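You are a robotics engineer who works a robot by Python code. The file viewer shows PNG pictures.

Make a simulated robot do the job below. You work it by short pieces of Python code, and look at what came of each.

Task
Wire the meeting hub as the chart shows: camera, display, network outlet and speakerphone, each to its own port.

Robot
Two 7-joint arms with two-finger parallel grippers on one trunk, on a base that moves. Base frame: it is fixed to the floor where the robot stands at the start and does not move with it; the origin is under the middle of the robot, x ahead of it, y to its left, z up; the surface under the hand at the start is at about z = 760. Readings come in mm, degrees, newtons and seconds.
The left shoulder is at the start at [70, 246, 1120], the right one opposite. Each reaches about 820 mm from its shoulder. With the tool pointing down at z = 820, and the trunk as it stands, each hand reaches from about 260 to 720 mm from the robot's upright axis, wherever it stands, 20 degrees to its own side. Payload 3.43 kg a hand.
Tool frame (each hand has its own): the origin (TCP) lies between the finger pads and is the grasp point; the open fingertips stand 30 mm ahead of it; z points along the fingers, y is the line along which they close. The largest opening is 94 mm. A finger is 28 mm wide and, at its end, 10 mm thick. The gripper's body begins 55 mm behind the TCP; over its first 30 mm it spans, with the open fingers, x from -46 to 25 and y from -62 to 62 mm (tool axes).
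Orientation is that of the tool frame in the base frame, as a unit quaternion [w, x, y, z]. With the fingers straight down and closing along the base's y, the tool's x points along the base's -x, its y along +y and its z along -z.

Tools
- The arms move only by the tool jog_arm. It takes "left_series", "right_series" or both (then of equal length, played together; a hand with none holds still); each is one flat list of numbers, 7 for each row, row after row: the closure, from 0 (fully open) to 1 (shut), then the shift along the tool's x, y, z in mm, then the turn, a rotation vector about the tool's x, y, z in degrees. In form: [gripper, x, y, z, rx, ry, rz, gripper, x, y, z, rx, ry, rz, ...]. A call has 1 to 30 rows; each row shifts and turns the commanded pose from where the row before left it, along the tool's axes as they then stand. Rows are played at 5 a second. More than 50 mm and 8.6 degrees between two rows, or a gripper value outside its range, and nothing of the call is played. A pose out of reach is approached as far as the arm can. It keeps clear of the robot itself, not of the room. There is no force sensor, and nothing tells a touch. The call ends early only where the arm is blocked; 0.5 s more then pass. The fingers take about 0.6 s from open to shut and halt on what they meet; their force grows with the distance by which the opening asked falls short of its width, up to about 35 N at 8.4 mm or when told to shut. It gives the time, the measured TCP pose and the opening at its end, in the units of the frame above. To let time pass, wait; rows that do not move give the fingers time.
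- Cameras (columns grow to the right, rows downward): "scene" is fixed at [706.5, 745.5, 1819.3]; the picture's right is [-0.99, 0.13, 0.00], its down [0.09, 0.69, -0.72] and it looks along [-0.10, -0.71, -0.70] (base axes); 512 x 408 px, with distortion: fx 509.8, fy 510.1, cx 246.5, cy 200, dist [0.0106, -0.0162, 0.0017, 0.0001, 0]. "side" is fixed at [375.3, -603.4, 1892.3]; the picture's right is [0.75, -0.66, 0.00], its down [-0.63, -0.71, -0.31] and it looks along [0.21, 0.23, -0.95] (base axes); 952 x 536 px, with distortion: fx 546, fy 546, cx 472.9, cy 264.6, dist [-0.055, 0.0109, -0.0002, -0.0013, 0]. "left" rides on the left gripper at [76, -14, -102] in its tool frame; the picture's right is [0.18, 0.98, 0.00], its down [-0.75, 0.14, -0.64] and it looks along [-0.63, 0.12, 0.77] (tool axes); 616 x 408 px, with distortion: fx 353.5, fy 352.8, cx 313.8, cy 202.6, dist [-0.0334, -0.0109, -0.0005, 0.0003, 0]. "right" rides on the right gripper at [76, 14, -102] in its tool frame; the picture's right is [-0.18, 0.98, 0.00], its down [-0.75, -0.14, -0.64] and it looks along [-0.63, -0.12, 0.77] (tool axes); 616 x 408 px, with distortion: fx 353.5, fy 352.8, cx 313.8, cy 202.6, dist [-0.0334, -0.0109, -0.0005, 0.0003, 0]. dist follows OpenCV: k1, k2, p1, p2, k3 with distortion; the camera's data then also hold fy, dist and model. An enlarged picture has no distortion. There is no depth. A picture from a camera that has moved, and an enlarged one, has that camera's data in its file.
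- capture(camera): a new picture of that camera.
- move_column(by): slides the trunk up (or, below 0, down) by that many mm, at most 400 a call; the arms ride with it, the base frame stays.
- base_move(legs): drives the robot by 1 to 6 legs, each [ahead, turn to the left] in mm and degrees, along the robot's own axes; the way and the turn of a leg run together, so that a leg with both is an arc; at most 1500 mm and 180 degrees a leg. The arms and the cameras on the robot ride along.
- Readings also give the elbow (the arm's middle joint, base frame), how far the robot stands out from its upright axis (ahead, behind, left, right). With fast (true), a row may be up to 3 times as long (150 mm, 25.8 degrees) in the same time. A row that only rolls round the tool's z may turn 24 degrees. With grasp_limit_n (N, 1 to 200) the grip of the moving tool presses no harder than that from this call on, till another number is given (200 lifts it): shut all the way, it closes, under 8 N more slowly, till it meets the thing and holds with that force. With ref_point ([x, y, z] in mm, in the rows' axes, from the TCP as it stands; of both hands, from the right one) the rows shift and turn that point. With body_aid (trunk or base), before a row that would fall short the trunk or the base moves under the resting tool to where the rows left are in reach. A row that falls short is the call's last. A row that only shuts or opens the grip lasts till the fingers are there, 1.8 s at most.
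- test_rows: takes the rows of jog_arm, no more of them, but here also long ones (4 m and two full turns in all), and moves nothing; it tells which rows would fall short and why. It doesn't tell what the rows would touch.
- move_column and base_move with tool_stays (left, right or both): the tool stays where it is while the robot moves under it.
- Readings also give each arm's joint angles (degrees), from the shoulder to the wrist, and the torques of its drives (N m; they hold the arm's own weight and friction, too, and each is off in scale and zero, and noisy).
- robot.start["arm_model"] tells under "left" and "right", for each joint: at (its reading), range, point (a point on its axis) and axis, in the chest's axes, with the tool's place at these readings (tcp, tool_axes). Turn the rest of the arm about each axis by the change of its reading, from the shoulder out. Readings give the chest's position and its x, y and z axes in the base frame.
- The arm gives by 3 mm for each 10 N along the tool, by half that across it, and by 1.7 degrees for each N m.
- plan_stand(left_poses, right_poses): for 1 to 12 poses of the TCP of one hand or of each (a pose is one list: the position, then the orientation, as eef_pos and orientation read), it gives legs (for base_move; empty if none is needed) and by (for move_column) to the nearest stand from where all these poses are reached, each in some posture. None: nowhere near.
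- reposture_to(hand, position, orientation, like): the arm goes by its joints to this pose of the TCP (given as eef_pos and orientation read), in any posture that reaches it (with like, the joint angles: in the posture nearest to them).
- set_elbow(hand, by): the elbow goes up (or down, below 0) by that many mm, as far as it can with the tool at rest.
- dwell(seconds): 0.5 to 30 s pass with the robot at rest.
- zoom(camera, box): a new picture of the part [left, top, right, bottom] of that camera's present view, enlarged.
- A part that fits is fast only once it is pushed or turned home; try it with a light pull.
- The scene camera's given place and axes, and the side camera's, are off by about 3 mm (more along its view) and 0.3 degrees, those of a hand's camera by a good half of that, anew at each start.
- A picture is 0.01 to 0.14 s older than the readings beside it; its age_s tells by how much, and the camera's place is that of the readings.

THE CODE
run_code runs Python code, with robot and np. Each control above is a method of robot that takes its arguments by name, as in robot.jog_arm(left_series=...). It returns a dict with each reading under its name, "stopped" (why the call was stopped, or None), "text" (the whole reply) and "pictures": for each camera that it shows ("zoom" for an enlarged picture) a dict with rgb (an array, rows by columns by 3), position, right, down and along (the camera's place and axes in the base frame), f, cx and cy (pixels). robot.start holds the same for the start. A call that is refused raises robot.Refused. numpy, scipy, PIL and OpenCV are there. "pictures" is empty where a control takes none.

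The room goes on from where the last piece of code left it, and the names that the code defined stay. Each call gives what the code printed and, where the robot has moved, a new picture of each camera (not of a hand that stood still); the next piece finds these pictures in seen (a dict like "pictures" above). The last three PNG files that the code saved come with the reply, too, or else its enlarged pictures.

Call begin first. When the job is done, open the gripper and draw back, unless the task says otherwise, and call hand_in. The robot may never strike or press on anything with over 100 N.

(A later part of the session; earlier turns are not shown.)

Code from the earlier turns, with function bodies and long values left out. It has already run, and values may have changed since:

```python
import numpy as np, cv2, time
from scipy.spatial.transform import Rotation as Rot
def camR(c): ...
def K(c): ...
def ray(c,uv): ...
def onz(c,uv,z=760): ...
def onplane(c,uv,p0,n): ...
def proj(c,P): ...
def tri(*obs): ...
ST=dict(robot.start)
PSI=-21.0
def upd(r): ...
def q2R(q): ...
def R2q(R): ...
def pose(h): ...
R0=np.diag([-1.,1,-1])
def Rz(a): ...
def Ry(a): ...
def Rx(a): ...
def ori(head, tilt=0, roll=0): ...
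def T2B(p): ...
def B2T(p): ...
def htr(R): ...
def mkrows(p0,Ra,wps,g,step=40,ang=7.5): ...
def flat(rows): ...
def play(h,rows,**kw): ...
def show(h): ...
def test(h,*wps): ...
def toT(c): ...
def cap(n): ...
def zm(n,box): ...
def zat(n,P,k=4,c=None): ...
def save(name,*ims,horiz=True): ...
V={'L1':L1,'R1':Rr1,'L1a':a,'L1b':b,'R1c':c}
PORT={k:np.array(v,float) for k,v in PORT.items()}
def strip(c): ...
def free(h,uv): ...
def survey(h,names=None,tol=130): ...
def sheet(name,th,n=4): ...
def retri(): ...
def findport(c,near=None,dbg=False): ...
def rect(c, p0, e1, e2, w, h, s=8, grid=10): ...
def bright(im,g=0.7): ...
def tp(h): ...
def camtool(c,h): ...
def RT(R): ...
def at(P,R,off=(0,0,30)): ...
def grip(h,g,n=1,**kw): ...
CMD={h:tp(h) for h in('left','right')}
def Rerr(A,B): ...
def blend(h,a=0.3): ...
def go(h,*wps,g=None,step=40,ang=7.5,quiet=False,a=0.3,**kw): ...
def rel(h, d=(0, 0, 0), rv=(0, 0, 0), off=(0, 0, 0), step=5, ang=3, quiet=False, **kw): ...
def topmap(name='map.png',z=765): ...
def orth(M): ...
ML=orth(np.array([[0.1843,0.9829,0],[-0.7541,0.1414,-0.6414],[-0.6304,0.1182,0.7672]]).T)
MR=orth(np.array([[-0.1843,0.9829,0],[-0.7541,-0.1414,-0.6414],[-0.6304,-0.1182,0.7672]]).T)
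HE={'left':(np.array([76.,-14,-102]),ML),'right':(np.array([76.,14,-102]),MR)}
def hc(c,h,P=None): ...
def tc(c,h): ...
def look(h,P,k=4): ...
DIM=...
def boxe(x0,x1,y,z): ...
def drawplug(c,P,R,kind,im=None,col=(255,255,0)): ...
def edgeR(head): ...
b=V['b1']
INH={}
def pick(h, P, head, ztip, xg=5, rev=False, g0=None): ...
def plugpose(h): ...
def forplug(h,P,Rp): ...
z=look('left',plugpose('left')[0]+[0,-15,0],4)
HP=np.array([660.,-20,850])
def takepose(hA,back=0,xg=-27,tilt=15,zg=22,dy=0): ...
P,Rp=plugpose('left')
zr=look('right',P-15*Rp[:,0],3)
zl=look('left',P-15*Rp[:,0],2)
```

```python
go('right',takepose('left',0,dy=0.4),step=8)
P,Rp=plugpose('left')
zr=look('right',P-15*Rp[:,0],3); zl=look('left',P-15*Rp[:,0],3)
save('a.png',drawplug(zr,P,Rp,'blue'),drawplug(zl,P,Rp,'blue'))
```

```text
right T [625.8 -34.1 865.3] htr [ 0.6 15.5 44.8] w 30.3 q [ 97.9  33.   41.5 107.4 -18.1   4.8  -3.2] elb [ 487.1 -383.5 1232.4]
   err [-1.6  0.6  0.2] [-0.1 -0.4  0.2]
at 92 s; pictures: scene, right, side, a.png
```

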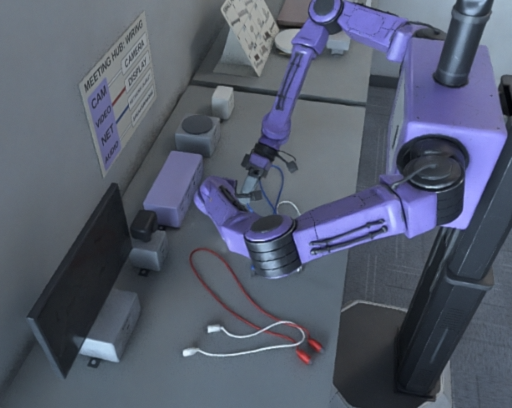

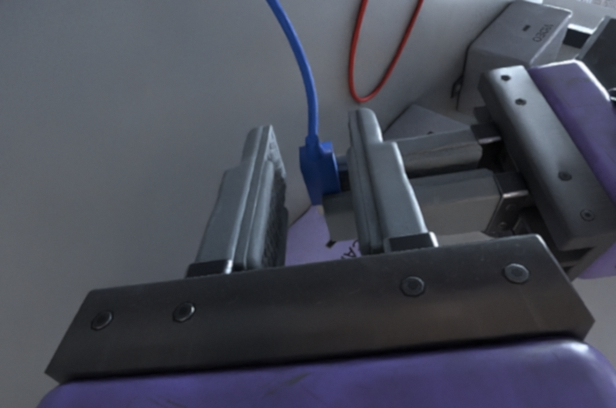

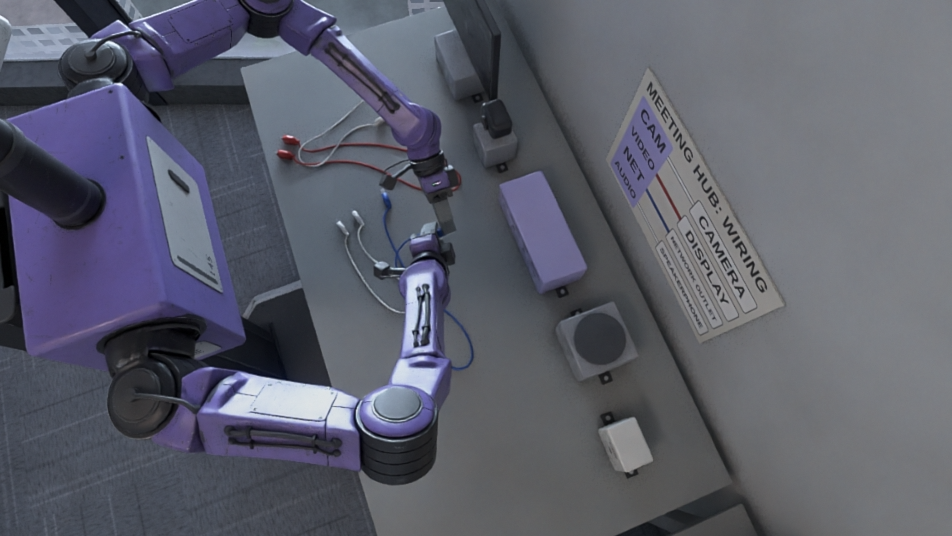

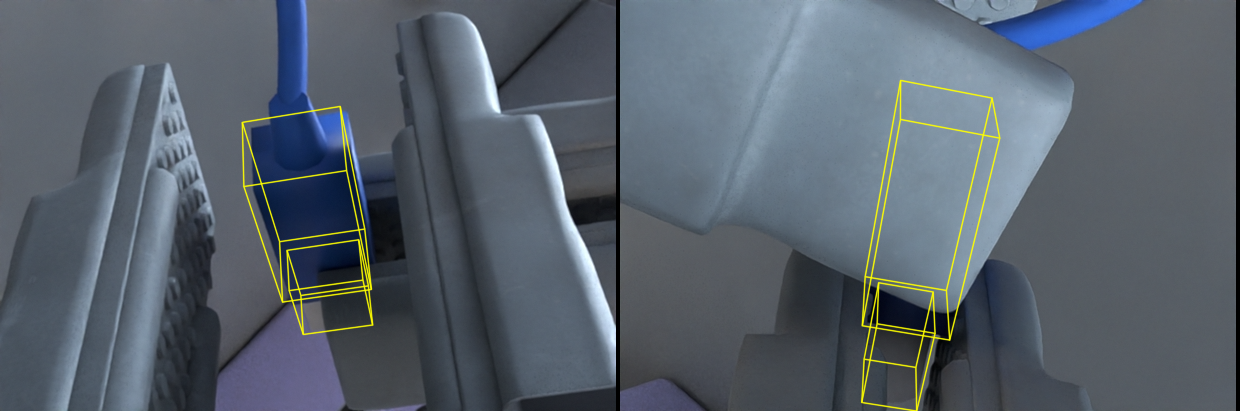

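```python
t=tc(zr,'right')
for uv in [(166,64),(398,21)]: print(onplane(t,uv,[14,0,0],[1,0,0]))
t2=tc(V['f1'],'left')
for uv in [(254,84),(377,107)]: print(onplane(t2,uv,[14,0,0],[1,0,0]))
p,R=CMD['right']; Pt=R.T@(P-p); Rt=R.T@Rp; print(Pt,Rt.round(3).tolist())
for uv in [(251,128),(347,112)]: print(onplane(t,uv,Pt-28*Rt[:,0],Rt[:,0]))
print(Pt-28*Rt[:,0]+6*Rt[:,2])
```

```text
[ 14.  -15.2  25.1]
[14.  16.  25.9]
[ 14.  -10.9  28.7]
[14.   9.3 28.1]
[-26.5  -0.6  29. ] [[-0.966, 0.002, 0.26], [-0.002, -1.0, 0.0], [0.26, -0.0, 0.966]]
[ 1.7 -6.3 26.1]
[ 1.7  7.4 26.2]
[ 2.1 -0.6 27.6]
at 92 s; pictures: none, as the robot has not moved
```

```python
def transfer(hA,hB):
    P,Rp=plugpose(hA)
    w=grip(hB,1.0,2); print('B width',w)
    p,R=CMD[hB]; Pt=R.T@(P-p); Pt[1]=0
    Rt=R.T@Rp; x=Rt[:,0].copy(); x[1]=0; x/=np.linalg.norm(x); y=np.array([0,np.sign(Rt[1,1]),0]); Rt=np.array([x,y,np.cross(x,y)]).T
    INH[hB]=(Pt,Rt)
    if w<10: print('no grip'); return
    grip(hA,0.72,1)
    rel(hA,-45*CMD[hA][1][:,2]+6*Rp[:,0],step=12)
    print('B width',ST[hB+'_width'],INH[hB][0])
transfer('left','right')
P,Rp=plugpose('right')
zr=look('right',P-5*Rp[:,0],4); zl=look('left',P-5*Rp[:,0],3)
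save('a.png',drawplug(zr,P,Rp,'blue'),drawplug(zl,P,Rp,'blue'))
```

```text
B width 12.9
left cmd [670.9  32.6 901.9] err [ 0.2 -0.6 -1.6] [-0.4  0.1  0. ] w 26.8
B width 12.8 [-26.5   0.   29. ]
at 95 s; pictures: scene, right, left, side, a.png
```

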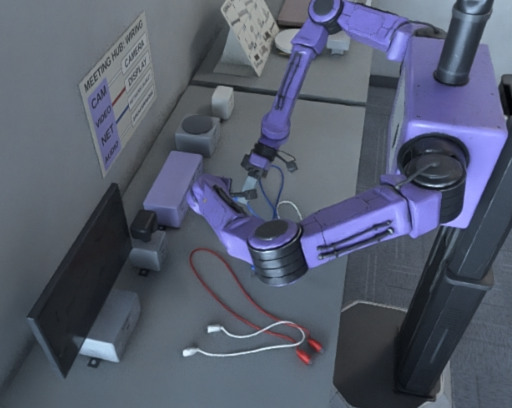

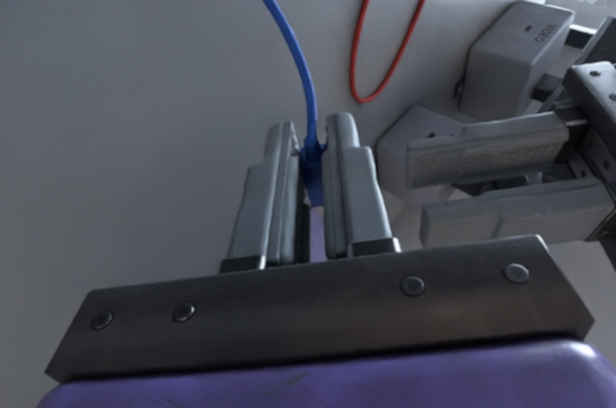

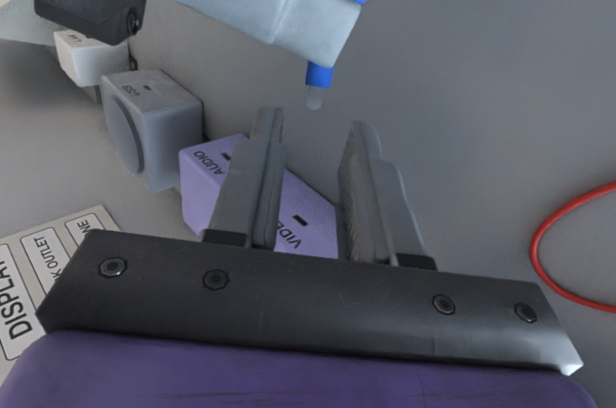

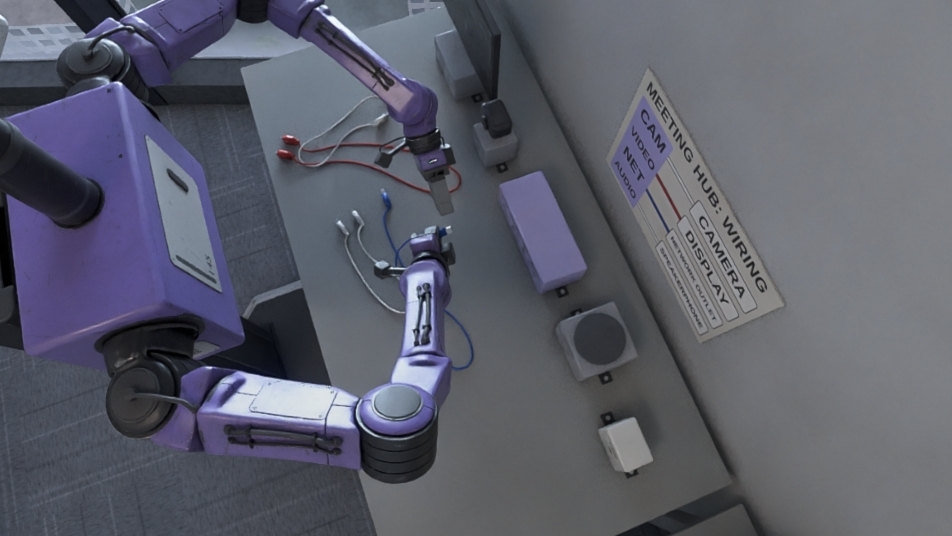

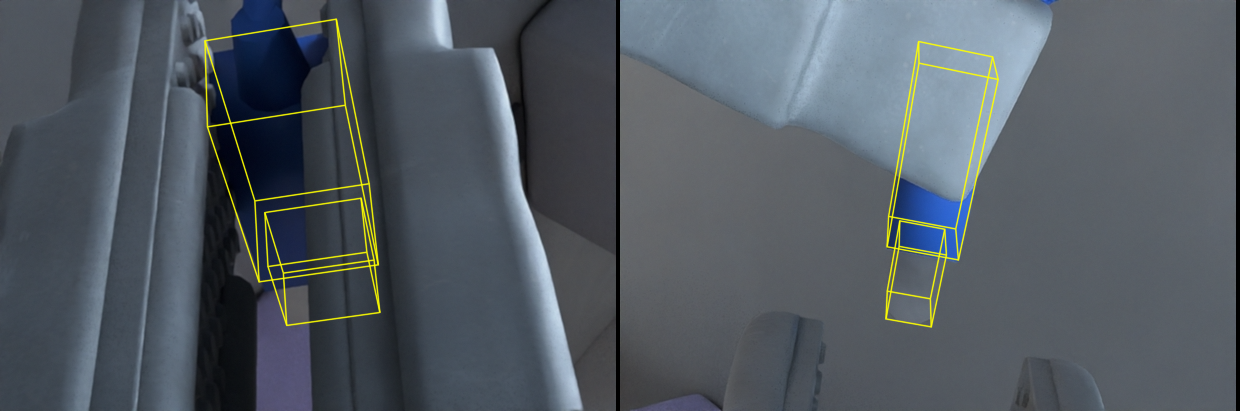

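```python
PORT.update({'hCAM':np.array([804.5,10.6,805]),'hVID':np.array([804.5,-45.4,805]),'hNET':np.array([804.5,-101.5,805.3]),'hAUD':np.array([804.5,-157.3,805]),'spk':np.array([804.5,-333.3,805]),'lan':np.array([804.5,-533,806]),'cam':np.array([804.5,166.1,804.5]),'dis':np.array([804.5,397,804])})
def watchpose(h,n,az=50,d=130,tilt=45,z=822):
    s=1 if h=='left' else -1
    return (PORT[n]*[1,1,0]+[-d*np.cos(np.radians(az)),s*d*np.sin(np.radians(az)),z],ori(-s*az,tilt))
def portpose(h,n,kind,gap,d=(0,0,0)):
    Rp=plugpose(h)[1]; F=np.eye(3) if Rp[2,2]>0 else Rx(180)
    return forplug(h,PORT[n]+[-DIM[kind]['l']-gap,0,0]+np.array(d),F)
go('left',([640,100,900],ori(-20,15)),g=0.45,quiet=True)
go('right',portpose('right','hNET','blue',70,(0,0,25)),portpose('right','hNET','blue',25),step=25)
test('left',watchpose('left','hNET',d=170,z=860),watchpose('left','hNET'))
go('left',watchpose('left','hNET',d=170,z=860),watchpose('left','hNET'),step=25)
go('right',portpose('right','hNET','blue',8),step=8)
def drawport(c,n,kind,im):
    d=DIM[kind]; a,b=d['w']/2+0.65,d['t']/2+0.58
    u=proj(c,[PORT[n]+[0,s*a,t*b] for s,t in((1,1),(1,-1),(-1,-1),(-1,1))])
    im=im.copy(); cv2.polylines(im,[np.round(u*16).astype(np.int32)],True,(0,255,0),1,cv2.LINE_AA,4); return im
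def both(hB,n,kind,k=6,g=0.75):
    global ZB,ZA
    hA='left' if hB=='right' else 'right'; P,Rp=plugpose(hB); T=P+DIM[kind]['l']*Rp[:,0]; M=(T+PORT[n])/2-[3,0,0]
    ZB=look(hB,M,k); ZA=look(hA,M,k)
    o=[drawport(z,n,kind,drawplug(z,P,Rp,kind,bright(z,g))) for z in(ZB,ZA)]
    save('a.png',bright(ZB,g));save('b.png',bright(ZA,g));save('c.png',*o)
both('right','hNET','blue')
```

```text
right T [ 734.4 -101.3  825.1] htr [ 0.2 14.9  0.2] w 12.8 q [108.8  -9.1  13.5  79.4 -36.5 -22.3  56.3] elb [ 512.1 -188.9 1285.5]
   err [ 1.   0.2 -1.4] [0.2 0.1 0.2]
every row is in reach
left T [720.3  -1.3 822.2] htr [-50.2  44.8  -0. ] w 51.8 q [  80.9   22.1   57.3   84.3 -142.1  -17.5   65.4] elb [ 502.5  331.8 1158.1]
   err [-0.6  0.6  0.2] [ 0.1  0.1 -0.2]
right T [ 748.7 -100.8  826.8] htr [ 0.2 14.8  0.1] w 12.8 q [106.6  -7.6  14.9  74.8 -35.3 -25.7  54.4] elb [ 512.1 -197.4 1270.1]
   err [-1.6  0.7  0.3] [0.1 0.2 0.2]
at 104 s; pictures: scene, right, left, side, a.png, b.png, c.png
```

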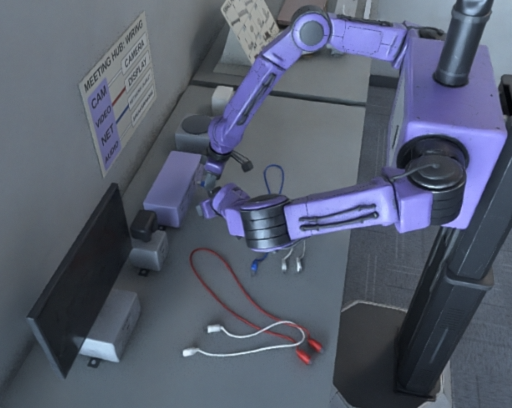

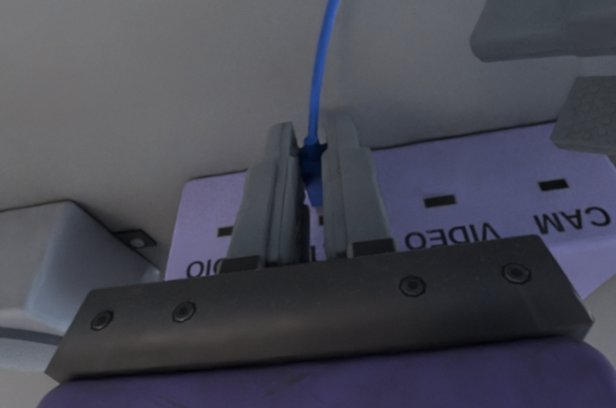

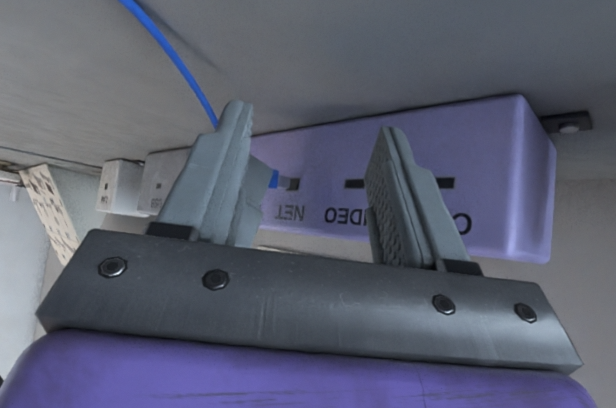

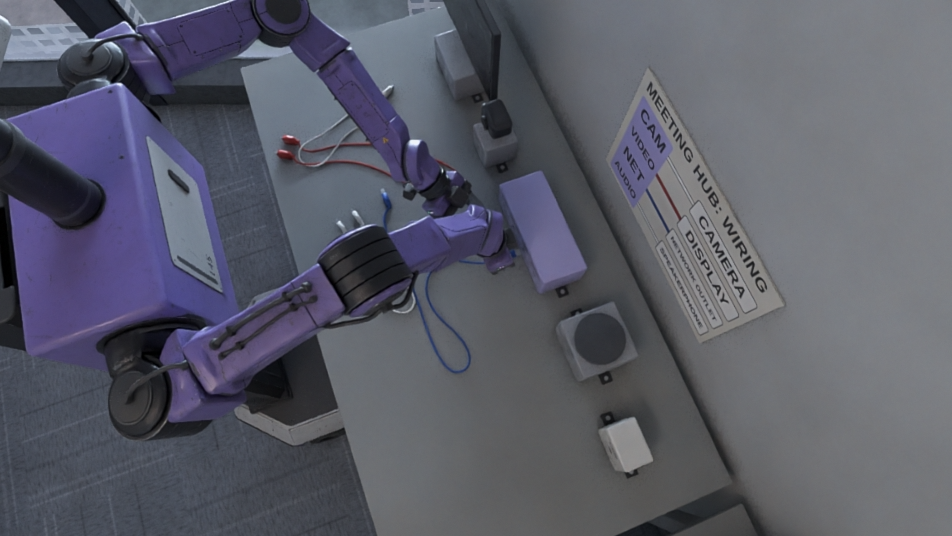

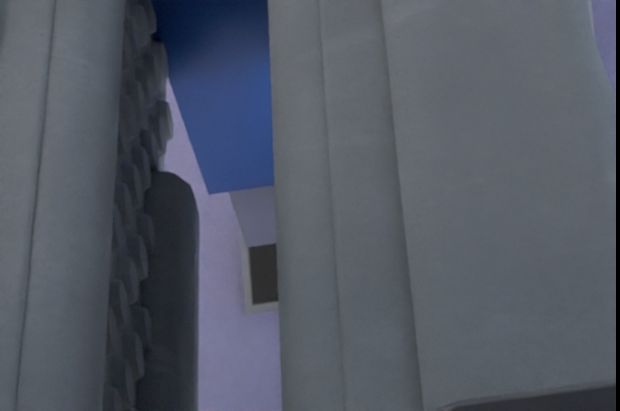

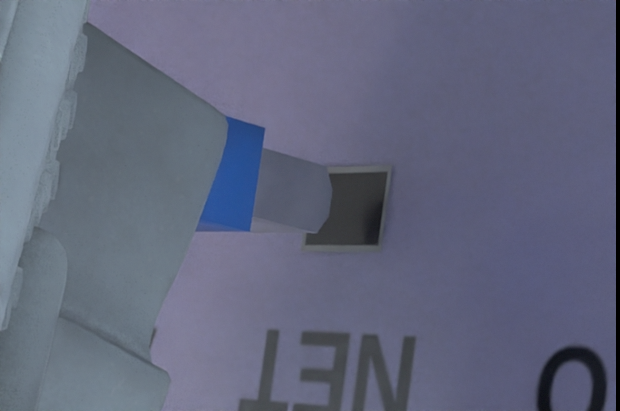

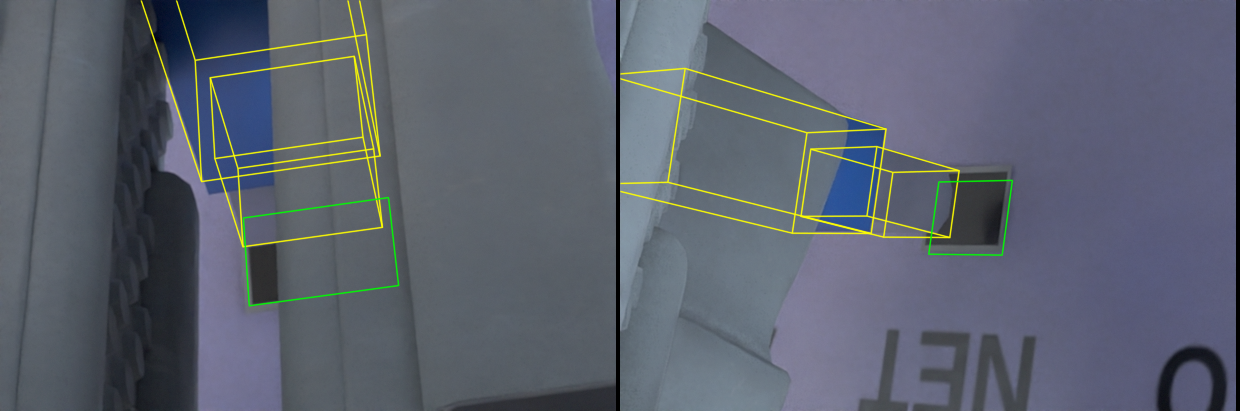

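```python
def solve(hB,n,kind,bB,pB,bA,pA):
    # picks: {(sy,sz):(u,v)} for body front corners (b) and slot corners (p), in own (B) and watcher (A) zooms
    d=DIM[kind]; P,Rp=plugpose(hB); F=Rp if Rp[2,2]>0 else Rp@Rx(180); A=[];y=[]
    for z,b,p in((ZB,bB,pB),(ZA,bA,pA)):
        db=np.array([np.array(uv)-proj(z,P+F@[0,s*d['W']/2,t*d['T']/2])[0] for (s,t),uv in b.items()])
        dp=np.array([np.array(uv)-proj(z,PORT[n]+[0,s*(d['w']/2+0.65),t*(d['t']/2+0.58)])[0] for (s,t),uv in p.items()])
        J=np.array([proj(z,P+e)[0]-proj(z,P)[0] for e in np.eye(3)]).T
        Jp=np.array([proj(z,PORT[n]+e)[0]-proj(z,PORT[n])[0] for e in np.eye(3)]).T
        sc=np.linalg.norm(J)/np.linalg.norm(Jp)
        print(' body',db.round(0).tolist(),'slot',dp.round(0).tolist())
        A.append(J); y.append(db.mean(0)-dp.mean(0)*sc)
    A=np.vstack(A);y=np.hstack(y); dl=np.linalg.lstsq(A,y,rcond=None)[0]
    e=P+d['l']*F[:,0]+dl-PORT[n]
    print('delta',dl.round(2).tolist(),'resid px',(A@dl-y),'tip minus slot',e.round(2).tolist()); return e
e=solve('right','hNET','blue',{(-1,1):(209,194)},{(-1,1):(252,303)},{(1,-1):(265,128),(1,1):(251,230)},{(1,-1):(387,172),(1,1):(379,243),(-1,1):(305,245)})
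```

```text
body [[8.0, 13.0]] slot [[3.0, -2.0]]
 body [[-1.0, -1.0], [0.0, -3.0]] slot [[-5.0, -8.0], [-3.0, -12.0], [-3.0, -9.0]]
delta [0.73, 0.14, 0.94] resid px [-0.4 -0.8  0.7  1.1] tip minus slot [-7.77, 0.43, 0.99]
at 104 s; pictures: none, as the robot has not moved
```

```python
rel('right',[5.5,-0.4,-1.0],step=3)
both('right','hNET','blue')
```

```text
right cmd [ 755.4 -101.7  825.6] err [0.7 0.7 0.3] [0.1 0.2 0.1] w 12.8
at 104 s; pictures: scene, right, side, a.png, b.png, c.png
```

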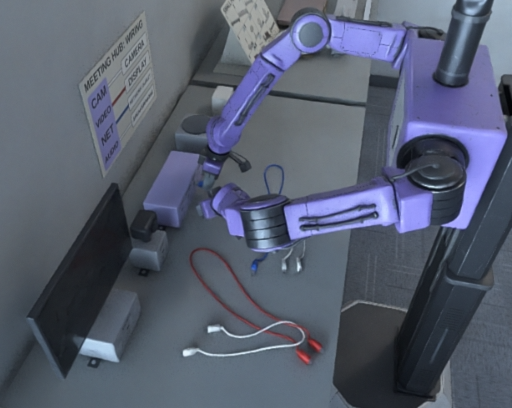

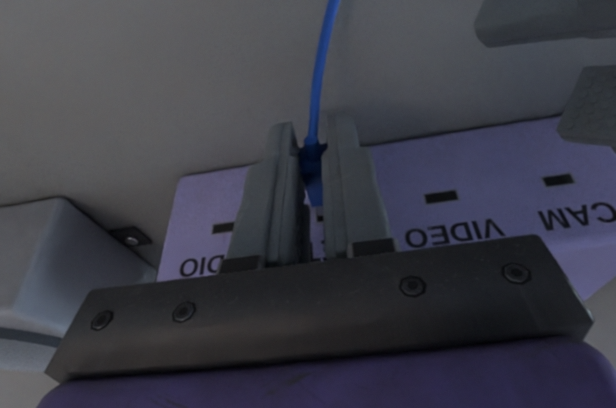

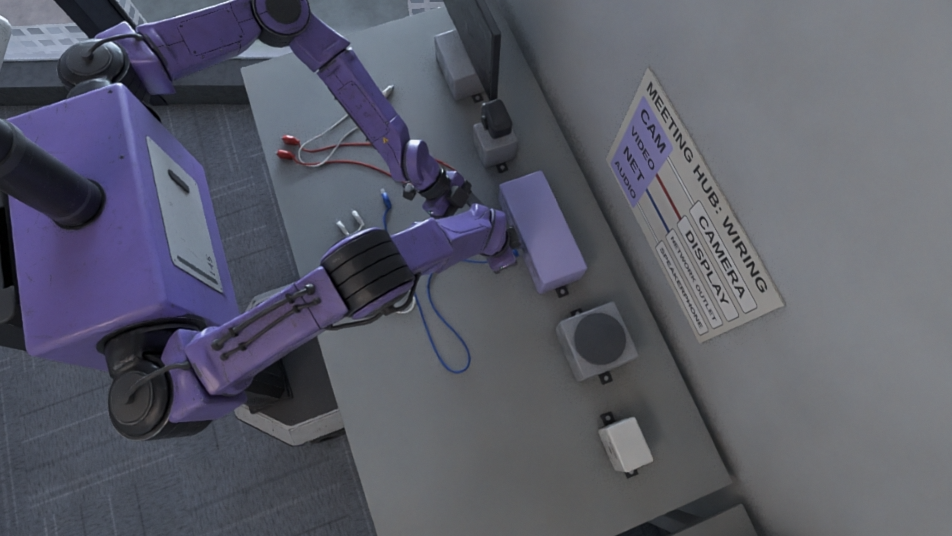

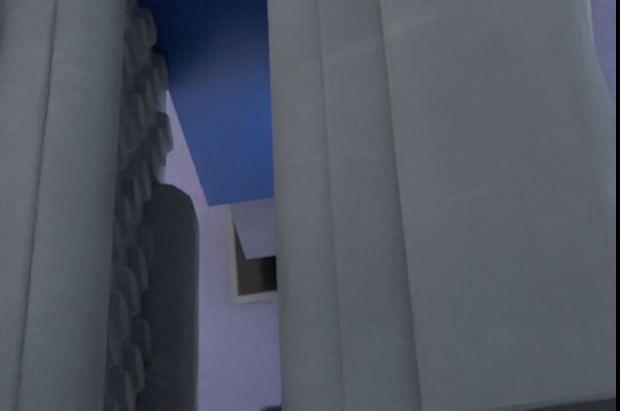

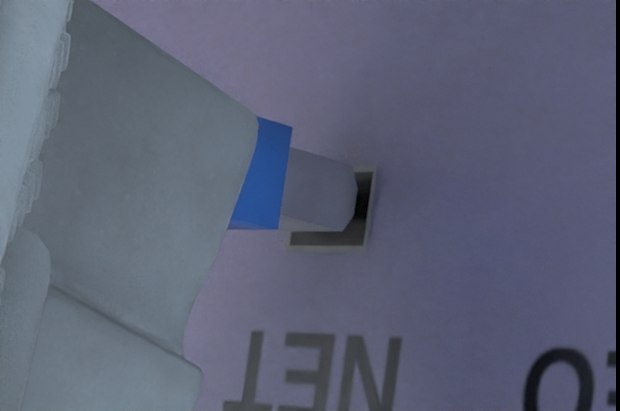

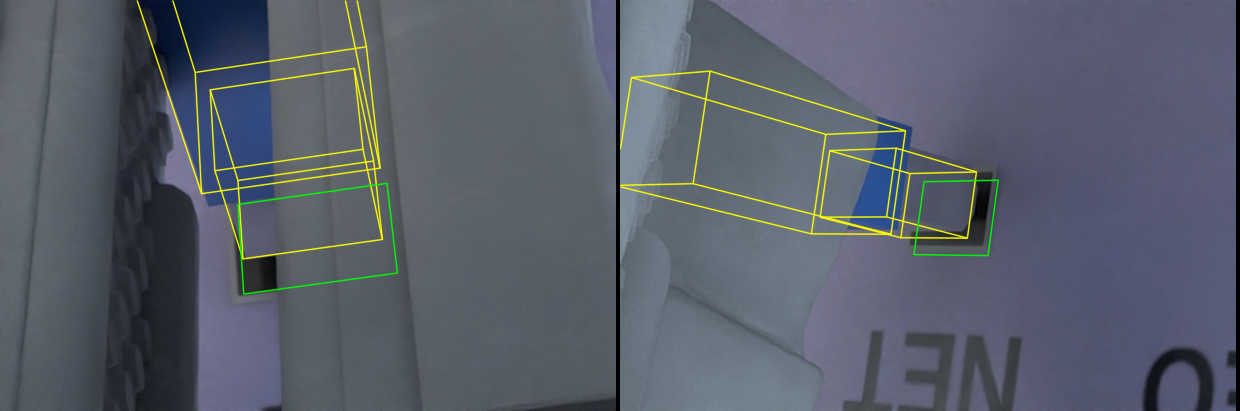

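```python
e=solve('right','hNET','blue',{(-1,1):(209,206)},{(-1,1):(238,295)},{(1,-1):(292,127),(1,1):(278,229)},{(1,-1):(372,172),(1,1):(364,243),(-1,1):(290,245)})
def tq(h): return np.array(ST[h+'_joint torques'])
t0=tq('right')
rel('right',[8,-e[1]*0.7,-e[2]*0.7],step=1.5); print(tq('right')-t0)
both('right','hNET','blue')
```

```text
body [[8.0, 13.0]] slot [[-5.0, 1.0]]
 body [[7.0, -3.0], [8.0, -5.0]] slot [[-6.0, -8.0], [-3.0, -12.0], [-3.0, -9.0]]
delta [1.11, 0.89, 0.48] resid px [ 0.1  0.1 -0.1 -0.2] tip minus slot [-1.89, 0.78, -0.48]
right cmd [ 763.4 -102.2  825.9] err [-1.4  0.7 -0.3] [0.  0.2 0. ] w 12.8
[ 2.   0.8 -0.3 -2.  -0.2  0.4  0. ]
at 106 s; pictures: scene, right, side, a.png, b.png, c.png
```

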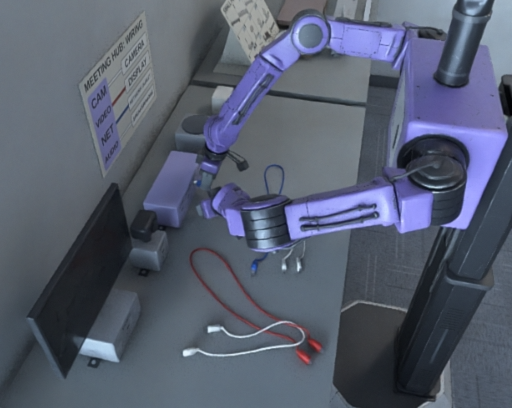

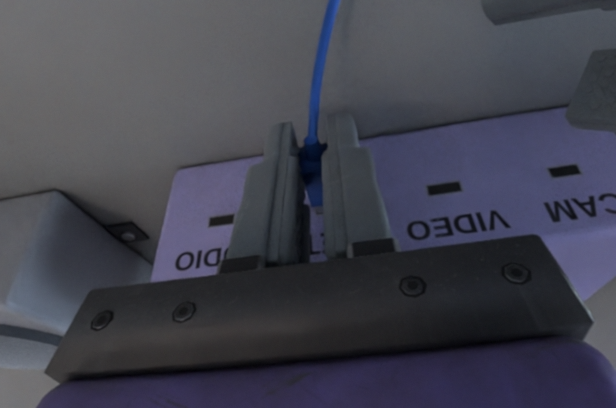

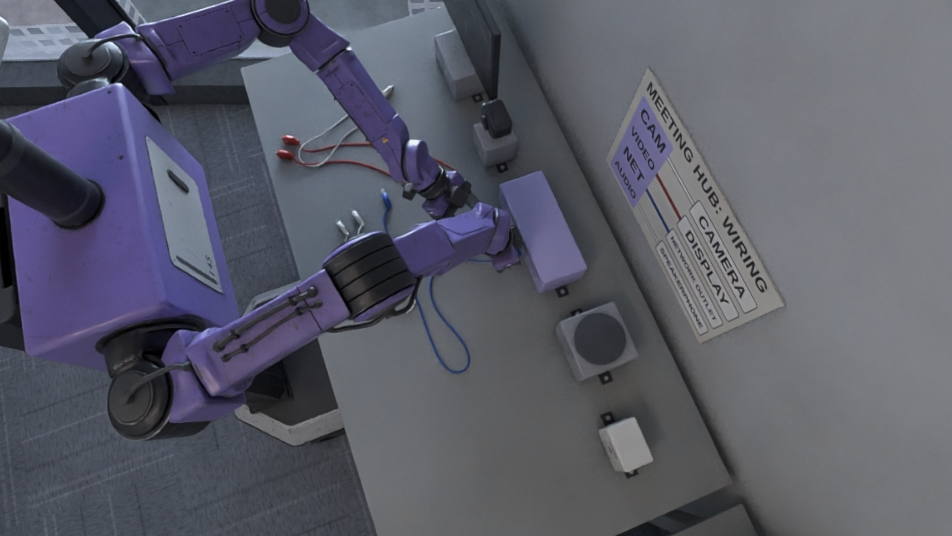

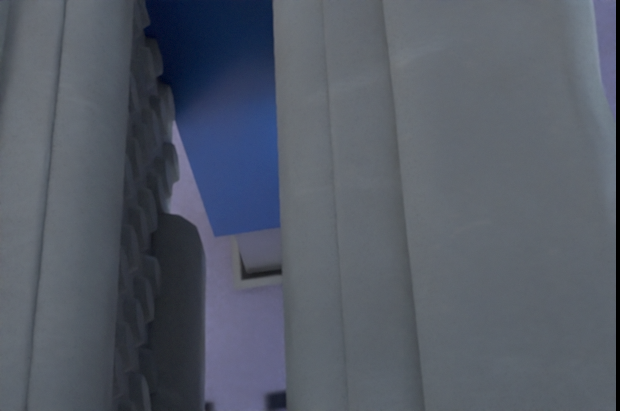

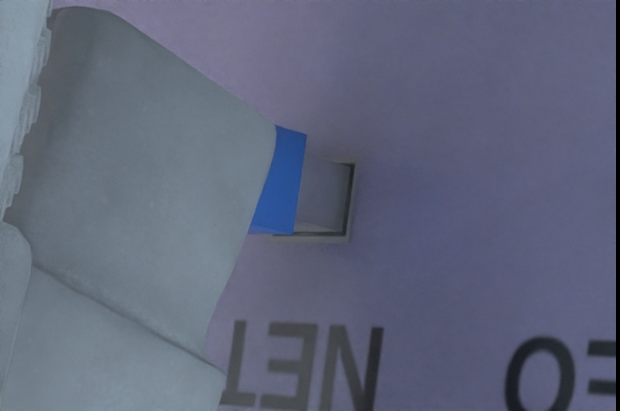

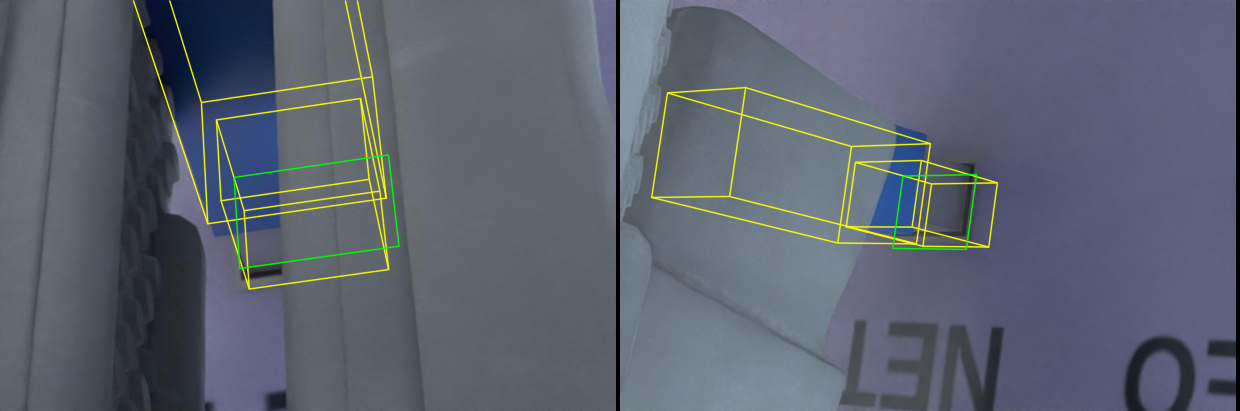

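```python
AM=robot.start['arm_model']
def fk(h,q=None):
    m=AM[h]; q=np.array(ST[h+'_joint angles'] if q is None else q); R=np.eye(3); t=np.zeros(3); ax=[];pt=[]
    for i in range(7):
        a=np.array(m['axis'][i],float);a/=np.linalg.norm(a); p=np.array(m['point'][i]); ax.append(R@a); pt.append(R@p+t)
        Ri=Rot.from_rotvec(a*np.radians(q[i]-m['at'][i])).as_matrix(); t=R@(p-Ri@p)+t; R=R@Ri
    C=Rz(-PSI)@np.array(ST['chest axes']).T; o=B2T(ST['chest position'])
    return C@(R@np.array(m['tcp'])+t)+o,[C@a for a in ax],[C@p+o for p in pt]
def force(h,t0):
    p,ax,pt=fk(h); P=plugpose(h)[0]
    J=np.array([np.cross(a,(P-q)/1000) for a,q in zip(ax,pt)]); w=np.array([1,1,1,1,4,4,4.])
    return np.linalg.lstsq(J*w[:,None],(tq(h)-t0)*w,rcond=None)[0]
print(fk('right')[0],force('right',t0))
for i in range(4):
    rel('right',[2,0,0],step=1); print('F',force('right',t0))
both('right','hNET','blue')
```

```text
[ 762.6 -101.9  827.4] [ 3.4 -0.3  1.1]
right cmd [ 765.4 -102.2  825.9] err [-1.3 -0.7  1.3] [0.  0.2 0. ] w 12.8
F [ 2.9 -0.4  0.8]
right cmd [ 767.4 -102.2  825.9] err [-2.7  0.6 -0.2] [-0.1  0.3  0.4] w 12.8
F [ 5.6 -0.2  0.6]
right cmd [ 769.4 -102.2  825.9] err [-3.   1.8  1. ] [0.  0.6 0.3] w 12.8
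F [ 7.6 -0.9  1.5]
right cmd [ 771.4 -102.2  825.9] err [-4.8 -0.9  0.2] [-0.   0.7  0.2] w 12.8
F [ 9.4 -0.9  1.5]
at 109 s; pictures: scene, right, side, a.png, b.png, c.png
```

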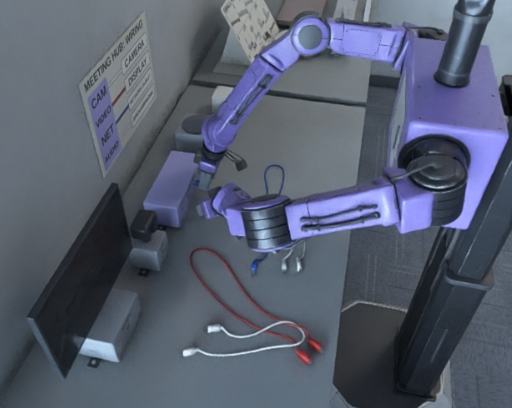

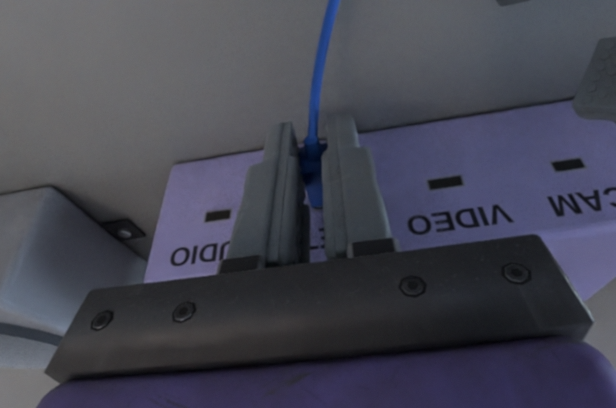

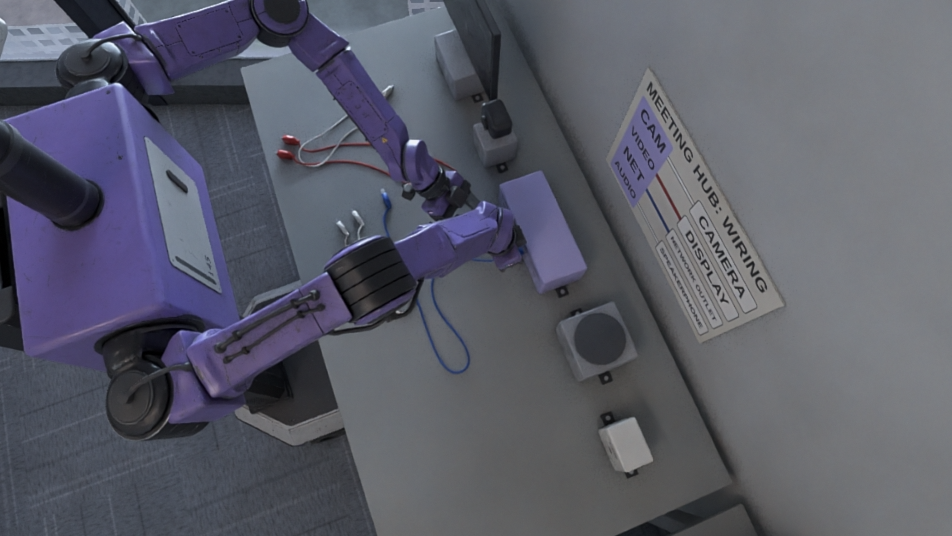

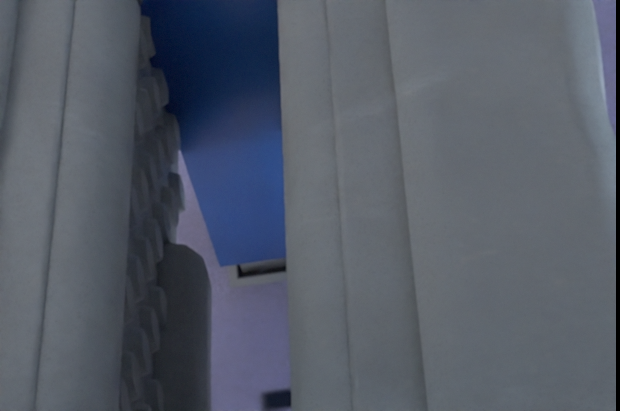

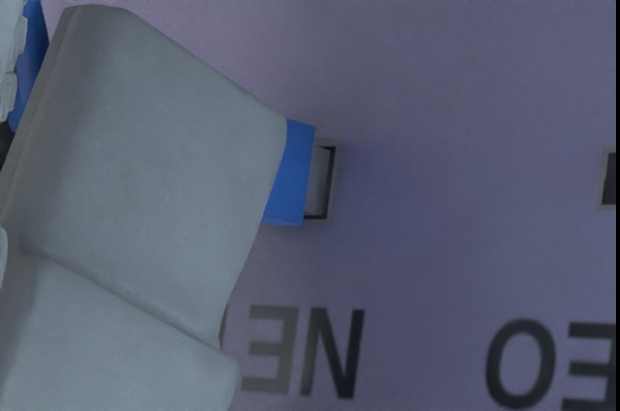

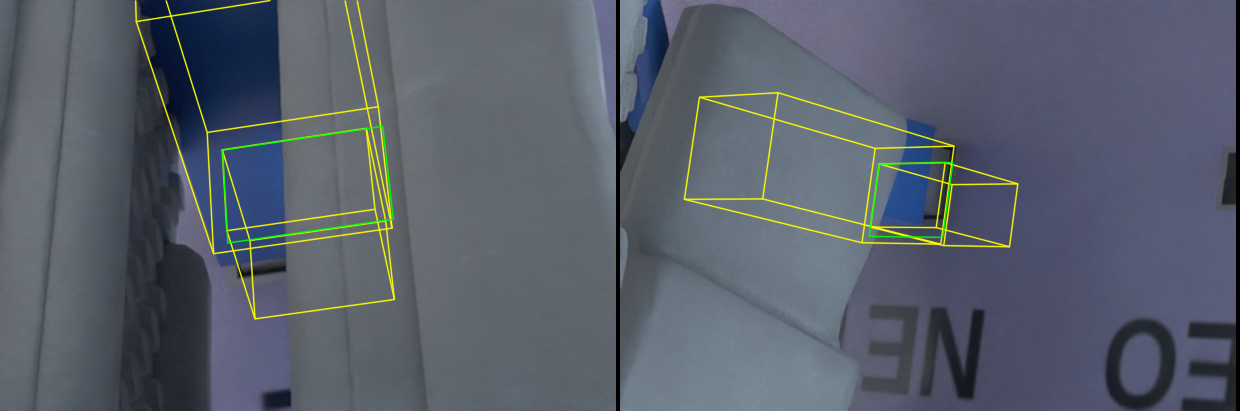

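```python
ims=[]
for i in range(5):
    rel('right',[2,0,0],step=1); F=force('right',t0); print('F',F,'fk',fk('right')[0])
    ims.append(bright(look('left',PORT['hNET'],6))[100:300,180:430])
    if F[0]>20: break
save('d.png',*ims)
```

```text
right cmd [ 773.4 -102.2  825.9] err [-3.3  0.1  0.1] [0.  0.6 0.3] w 12.8
F [ 7.2 -0.5  1.9] fk [ 769.7 -102.9  826.1]
right cmd [ 775.4 -102.2  825.9] err [-5.   1.   0.6] [-0.   0.7  0.2] w 12.8
F [ 9.5 -0.6  2.1] fk [ 770.1 -102.1  825.2]
right cmd [ 777.4 -102.2  825.9] err [-6.8  1.   0.8] [-0.1  0.8  0. ] w 12.8
F [13.7  0.2  1. ] fk [ 771.2 -101.8  826.7]
right cmd [ 779.4 -102.2  825.9] err [-8.7  1.1  0.8] [-0.1  1.  -0.1] w 12.8
F [18.2  0.1 -0.2] fk [ 770.6 -101.8  827. ]
right cmd [ 781.4 -102.2  825.9] err [-10.7   1.1   0.8] [-0.2  1.1  0. ] w 12.8
F [20.4  0.2 -0.1] fk [ 770.5 -101.3  826.9]
at 112 s; pictures: scene, right, side, d.png
```

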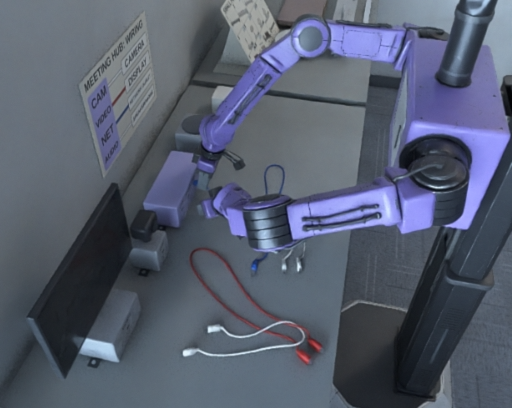

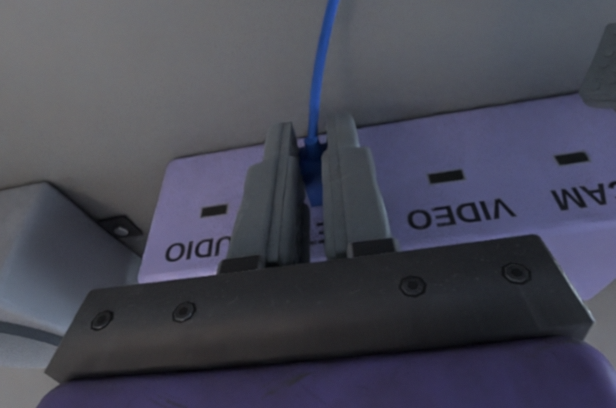

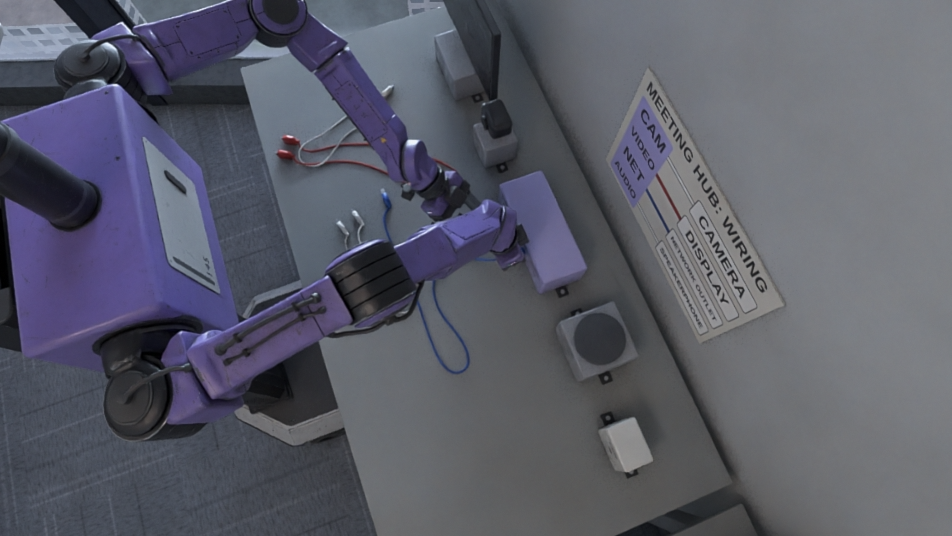

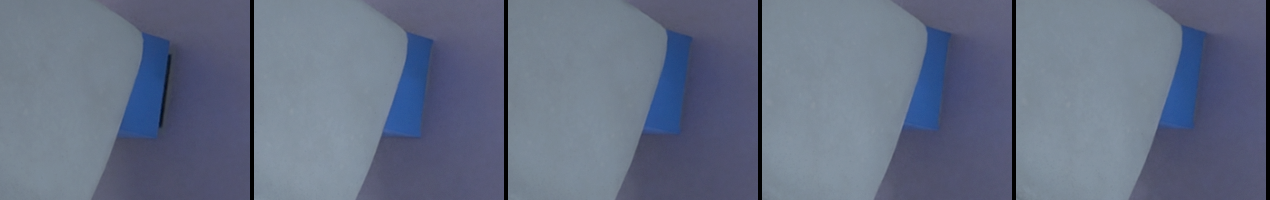

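```python
ims=[]
for d in(-6,-4.5,-2,-1.5):
    rel('right',[d,0,0],step=1.5); F=force('right',t0); print('F',F,'fk',fk('right')[0])
    ims.append(bright(look('left',PORT['hNET'],6))[100:300,180:430])
rel('right',[3.5,0,0],step=1.5); print('F',force('right',t0))
grip('right',0.75,1)
rel('right',-40*CMD['right'][1][:,2],step=10)
z=look('left',PORT['hNET']-[15,0,0],4); z2=look('right',PORT['hNET']-[15,0,0],4)
save('d.png',*ims); save('a.png',bright(z),bright(z2))
```

```text
right cmd [ 775.4 -102.2  825.9] err [-4.9  1.1  0.6] [-0.1  0.5  0. ] w 12.8
F [11.8  0.1  0.8] fk [ 770.8 -102.5  825.6]
right cmd [ 770.9 -102.2  825.9] err [-0.5  1.1  0.4] [0.1 0.3 0. ] w 12.8
F [ 5.3 -0.5 -0.3] fk [ 771.2 -102.4  825.2]
right cmd [ 768.9 -102.2  825.9] err [1.4 0.9 0.3] [0.1 0.1 0.3] w 12.8
F [-0.2 -1.4  2.6] fk [ 770.1 -102.8  826.5]
right cmd [ 767.4 -102.2  825.9] err [2.8 1.  0.1] [-0.  -0.1 -0.1] w 12.8
F [-3.8 -0.9  2.1] fk [ 769.9 -102.2  825.1]
right cmd [ 770.9 -102.2  825.9] err [-0.6  1.   0.2] [0.1 0.1 0.2] w 12.8
F [ 0.7 -1.4  1.4]
right cmd [ 760.5 -102.3  864.5] err [-0.4  0.7 -0.3] [0.1 0.1 0.2] w 24.0
at 118 s; pictures: scene, right, side, d.png, a.png
```

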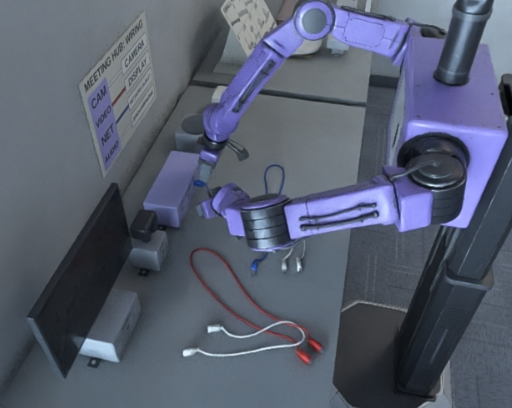

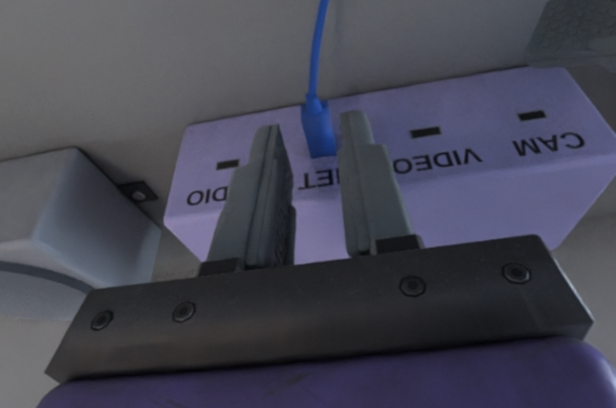

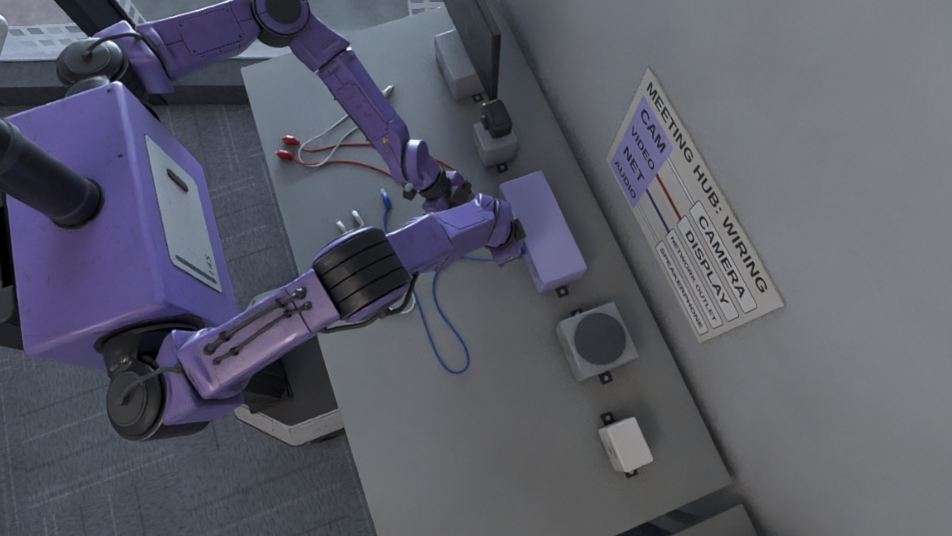

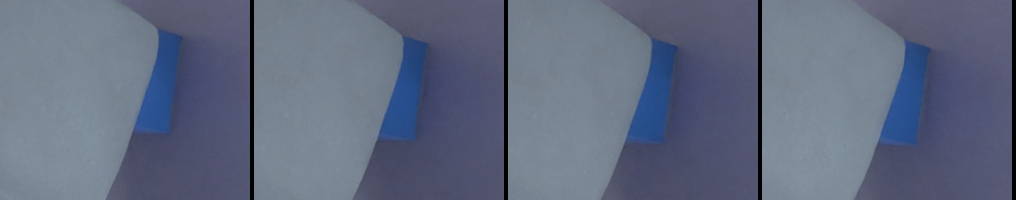

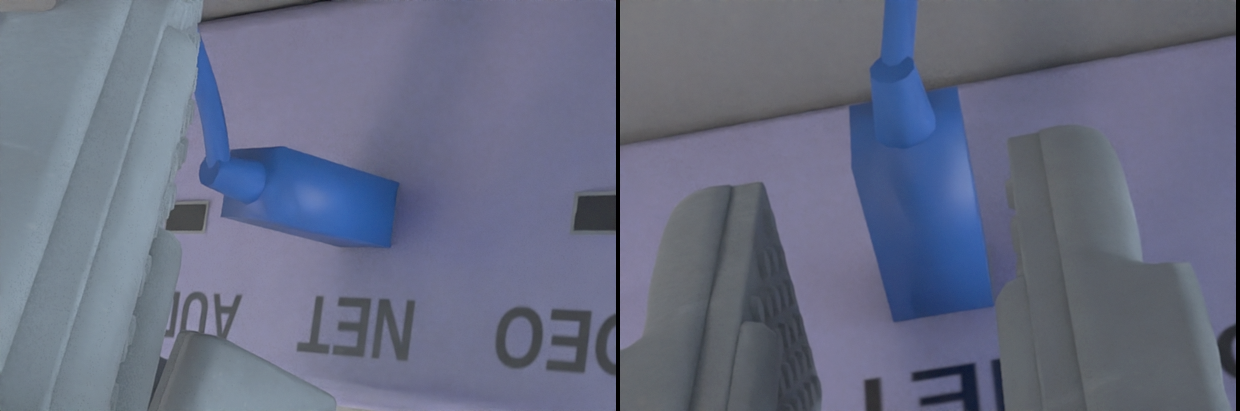

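```python
go('right',([700,-150,920],ori(0,15)),([620,-250,930],ori(0,15,20)),quiet=True)
go('left',([660,60,890],ori(-30,25)),([600,140,880],ori(20,0)),at([566,149,795],ori(92.5)),g=0.7)
z=look('left',[567,140,772],4); V['z']=z
save('a.png',z,drawplug(z,np.array([567.3,147.3,767]),edgeR(93),'blue'))
```

```text
left T [566.7 147.8 824.1] htr [92.8 -0.   0. ] w 28.0 q [116.1   5.7  20.  110.4 -64.7 -25.  172.7] elb [ 501.3  265.7 1323.1]
   err [ 0.7 -1.2 -0.9] [0.  0.  0.3]
at 127 s; pictures: scene, right, left, side, a.png
```

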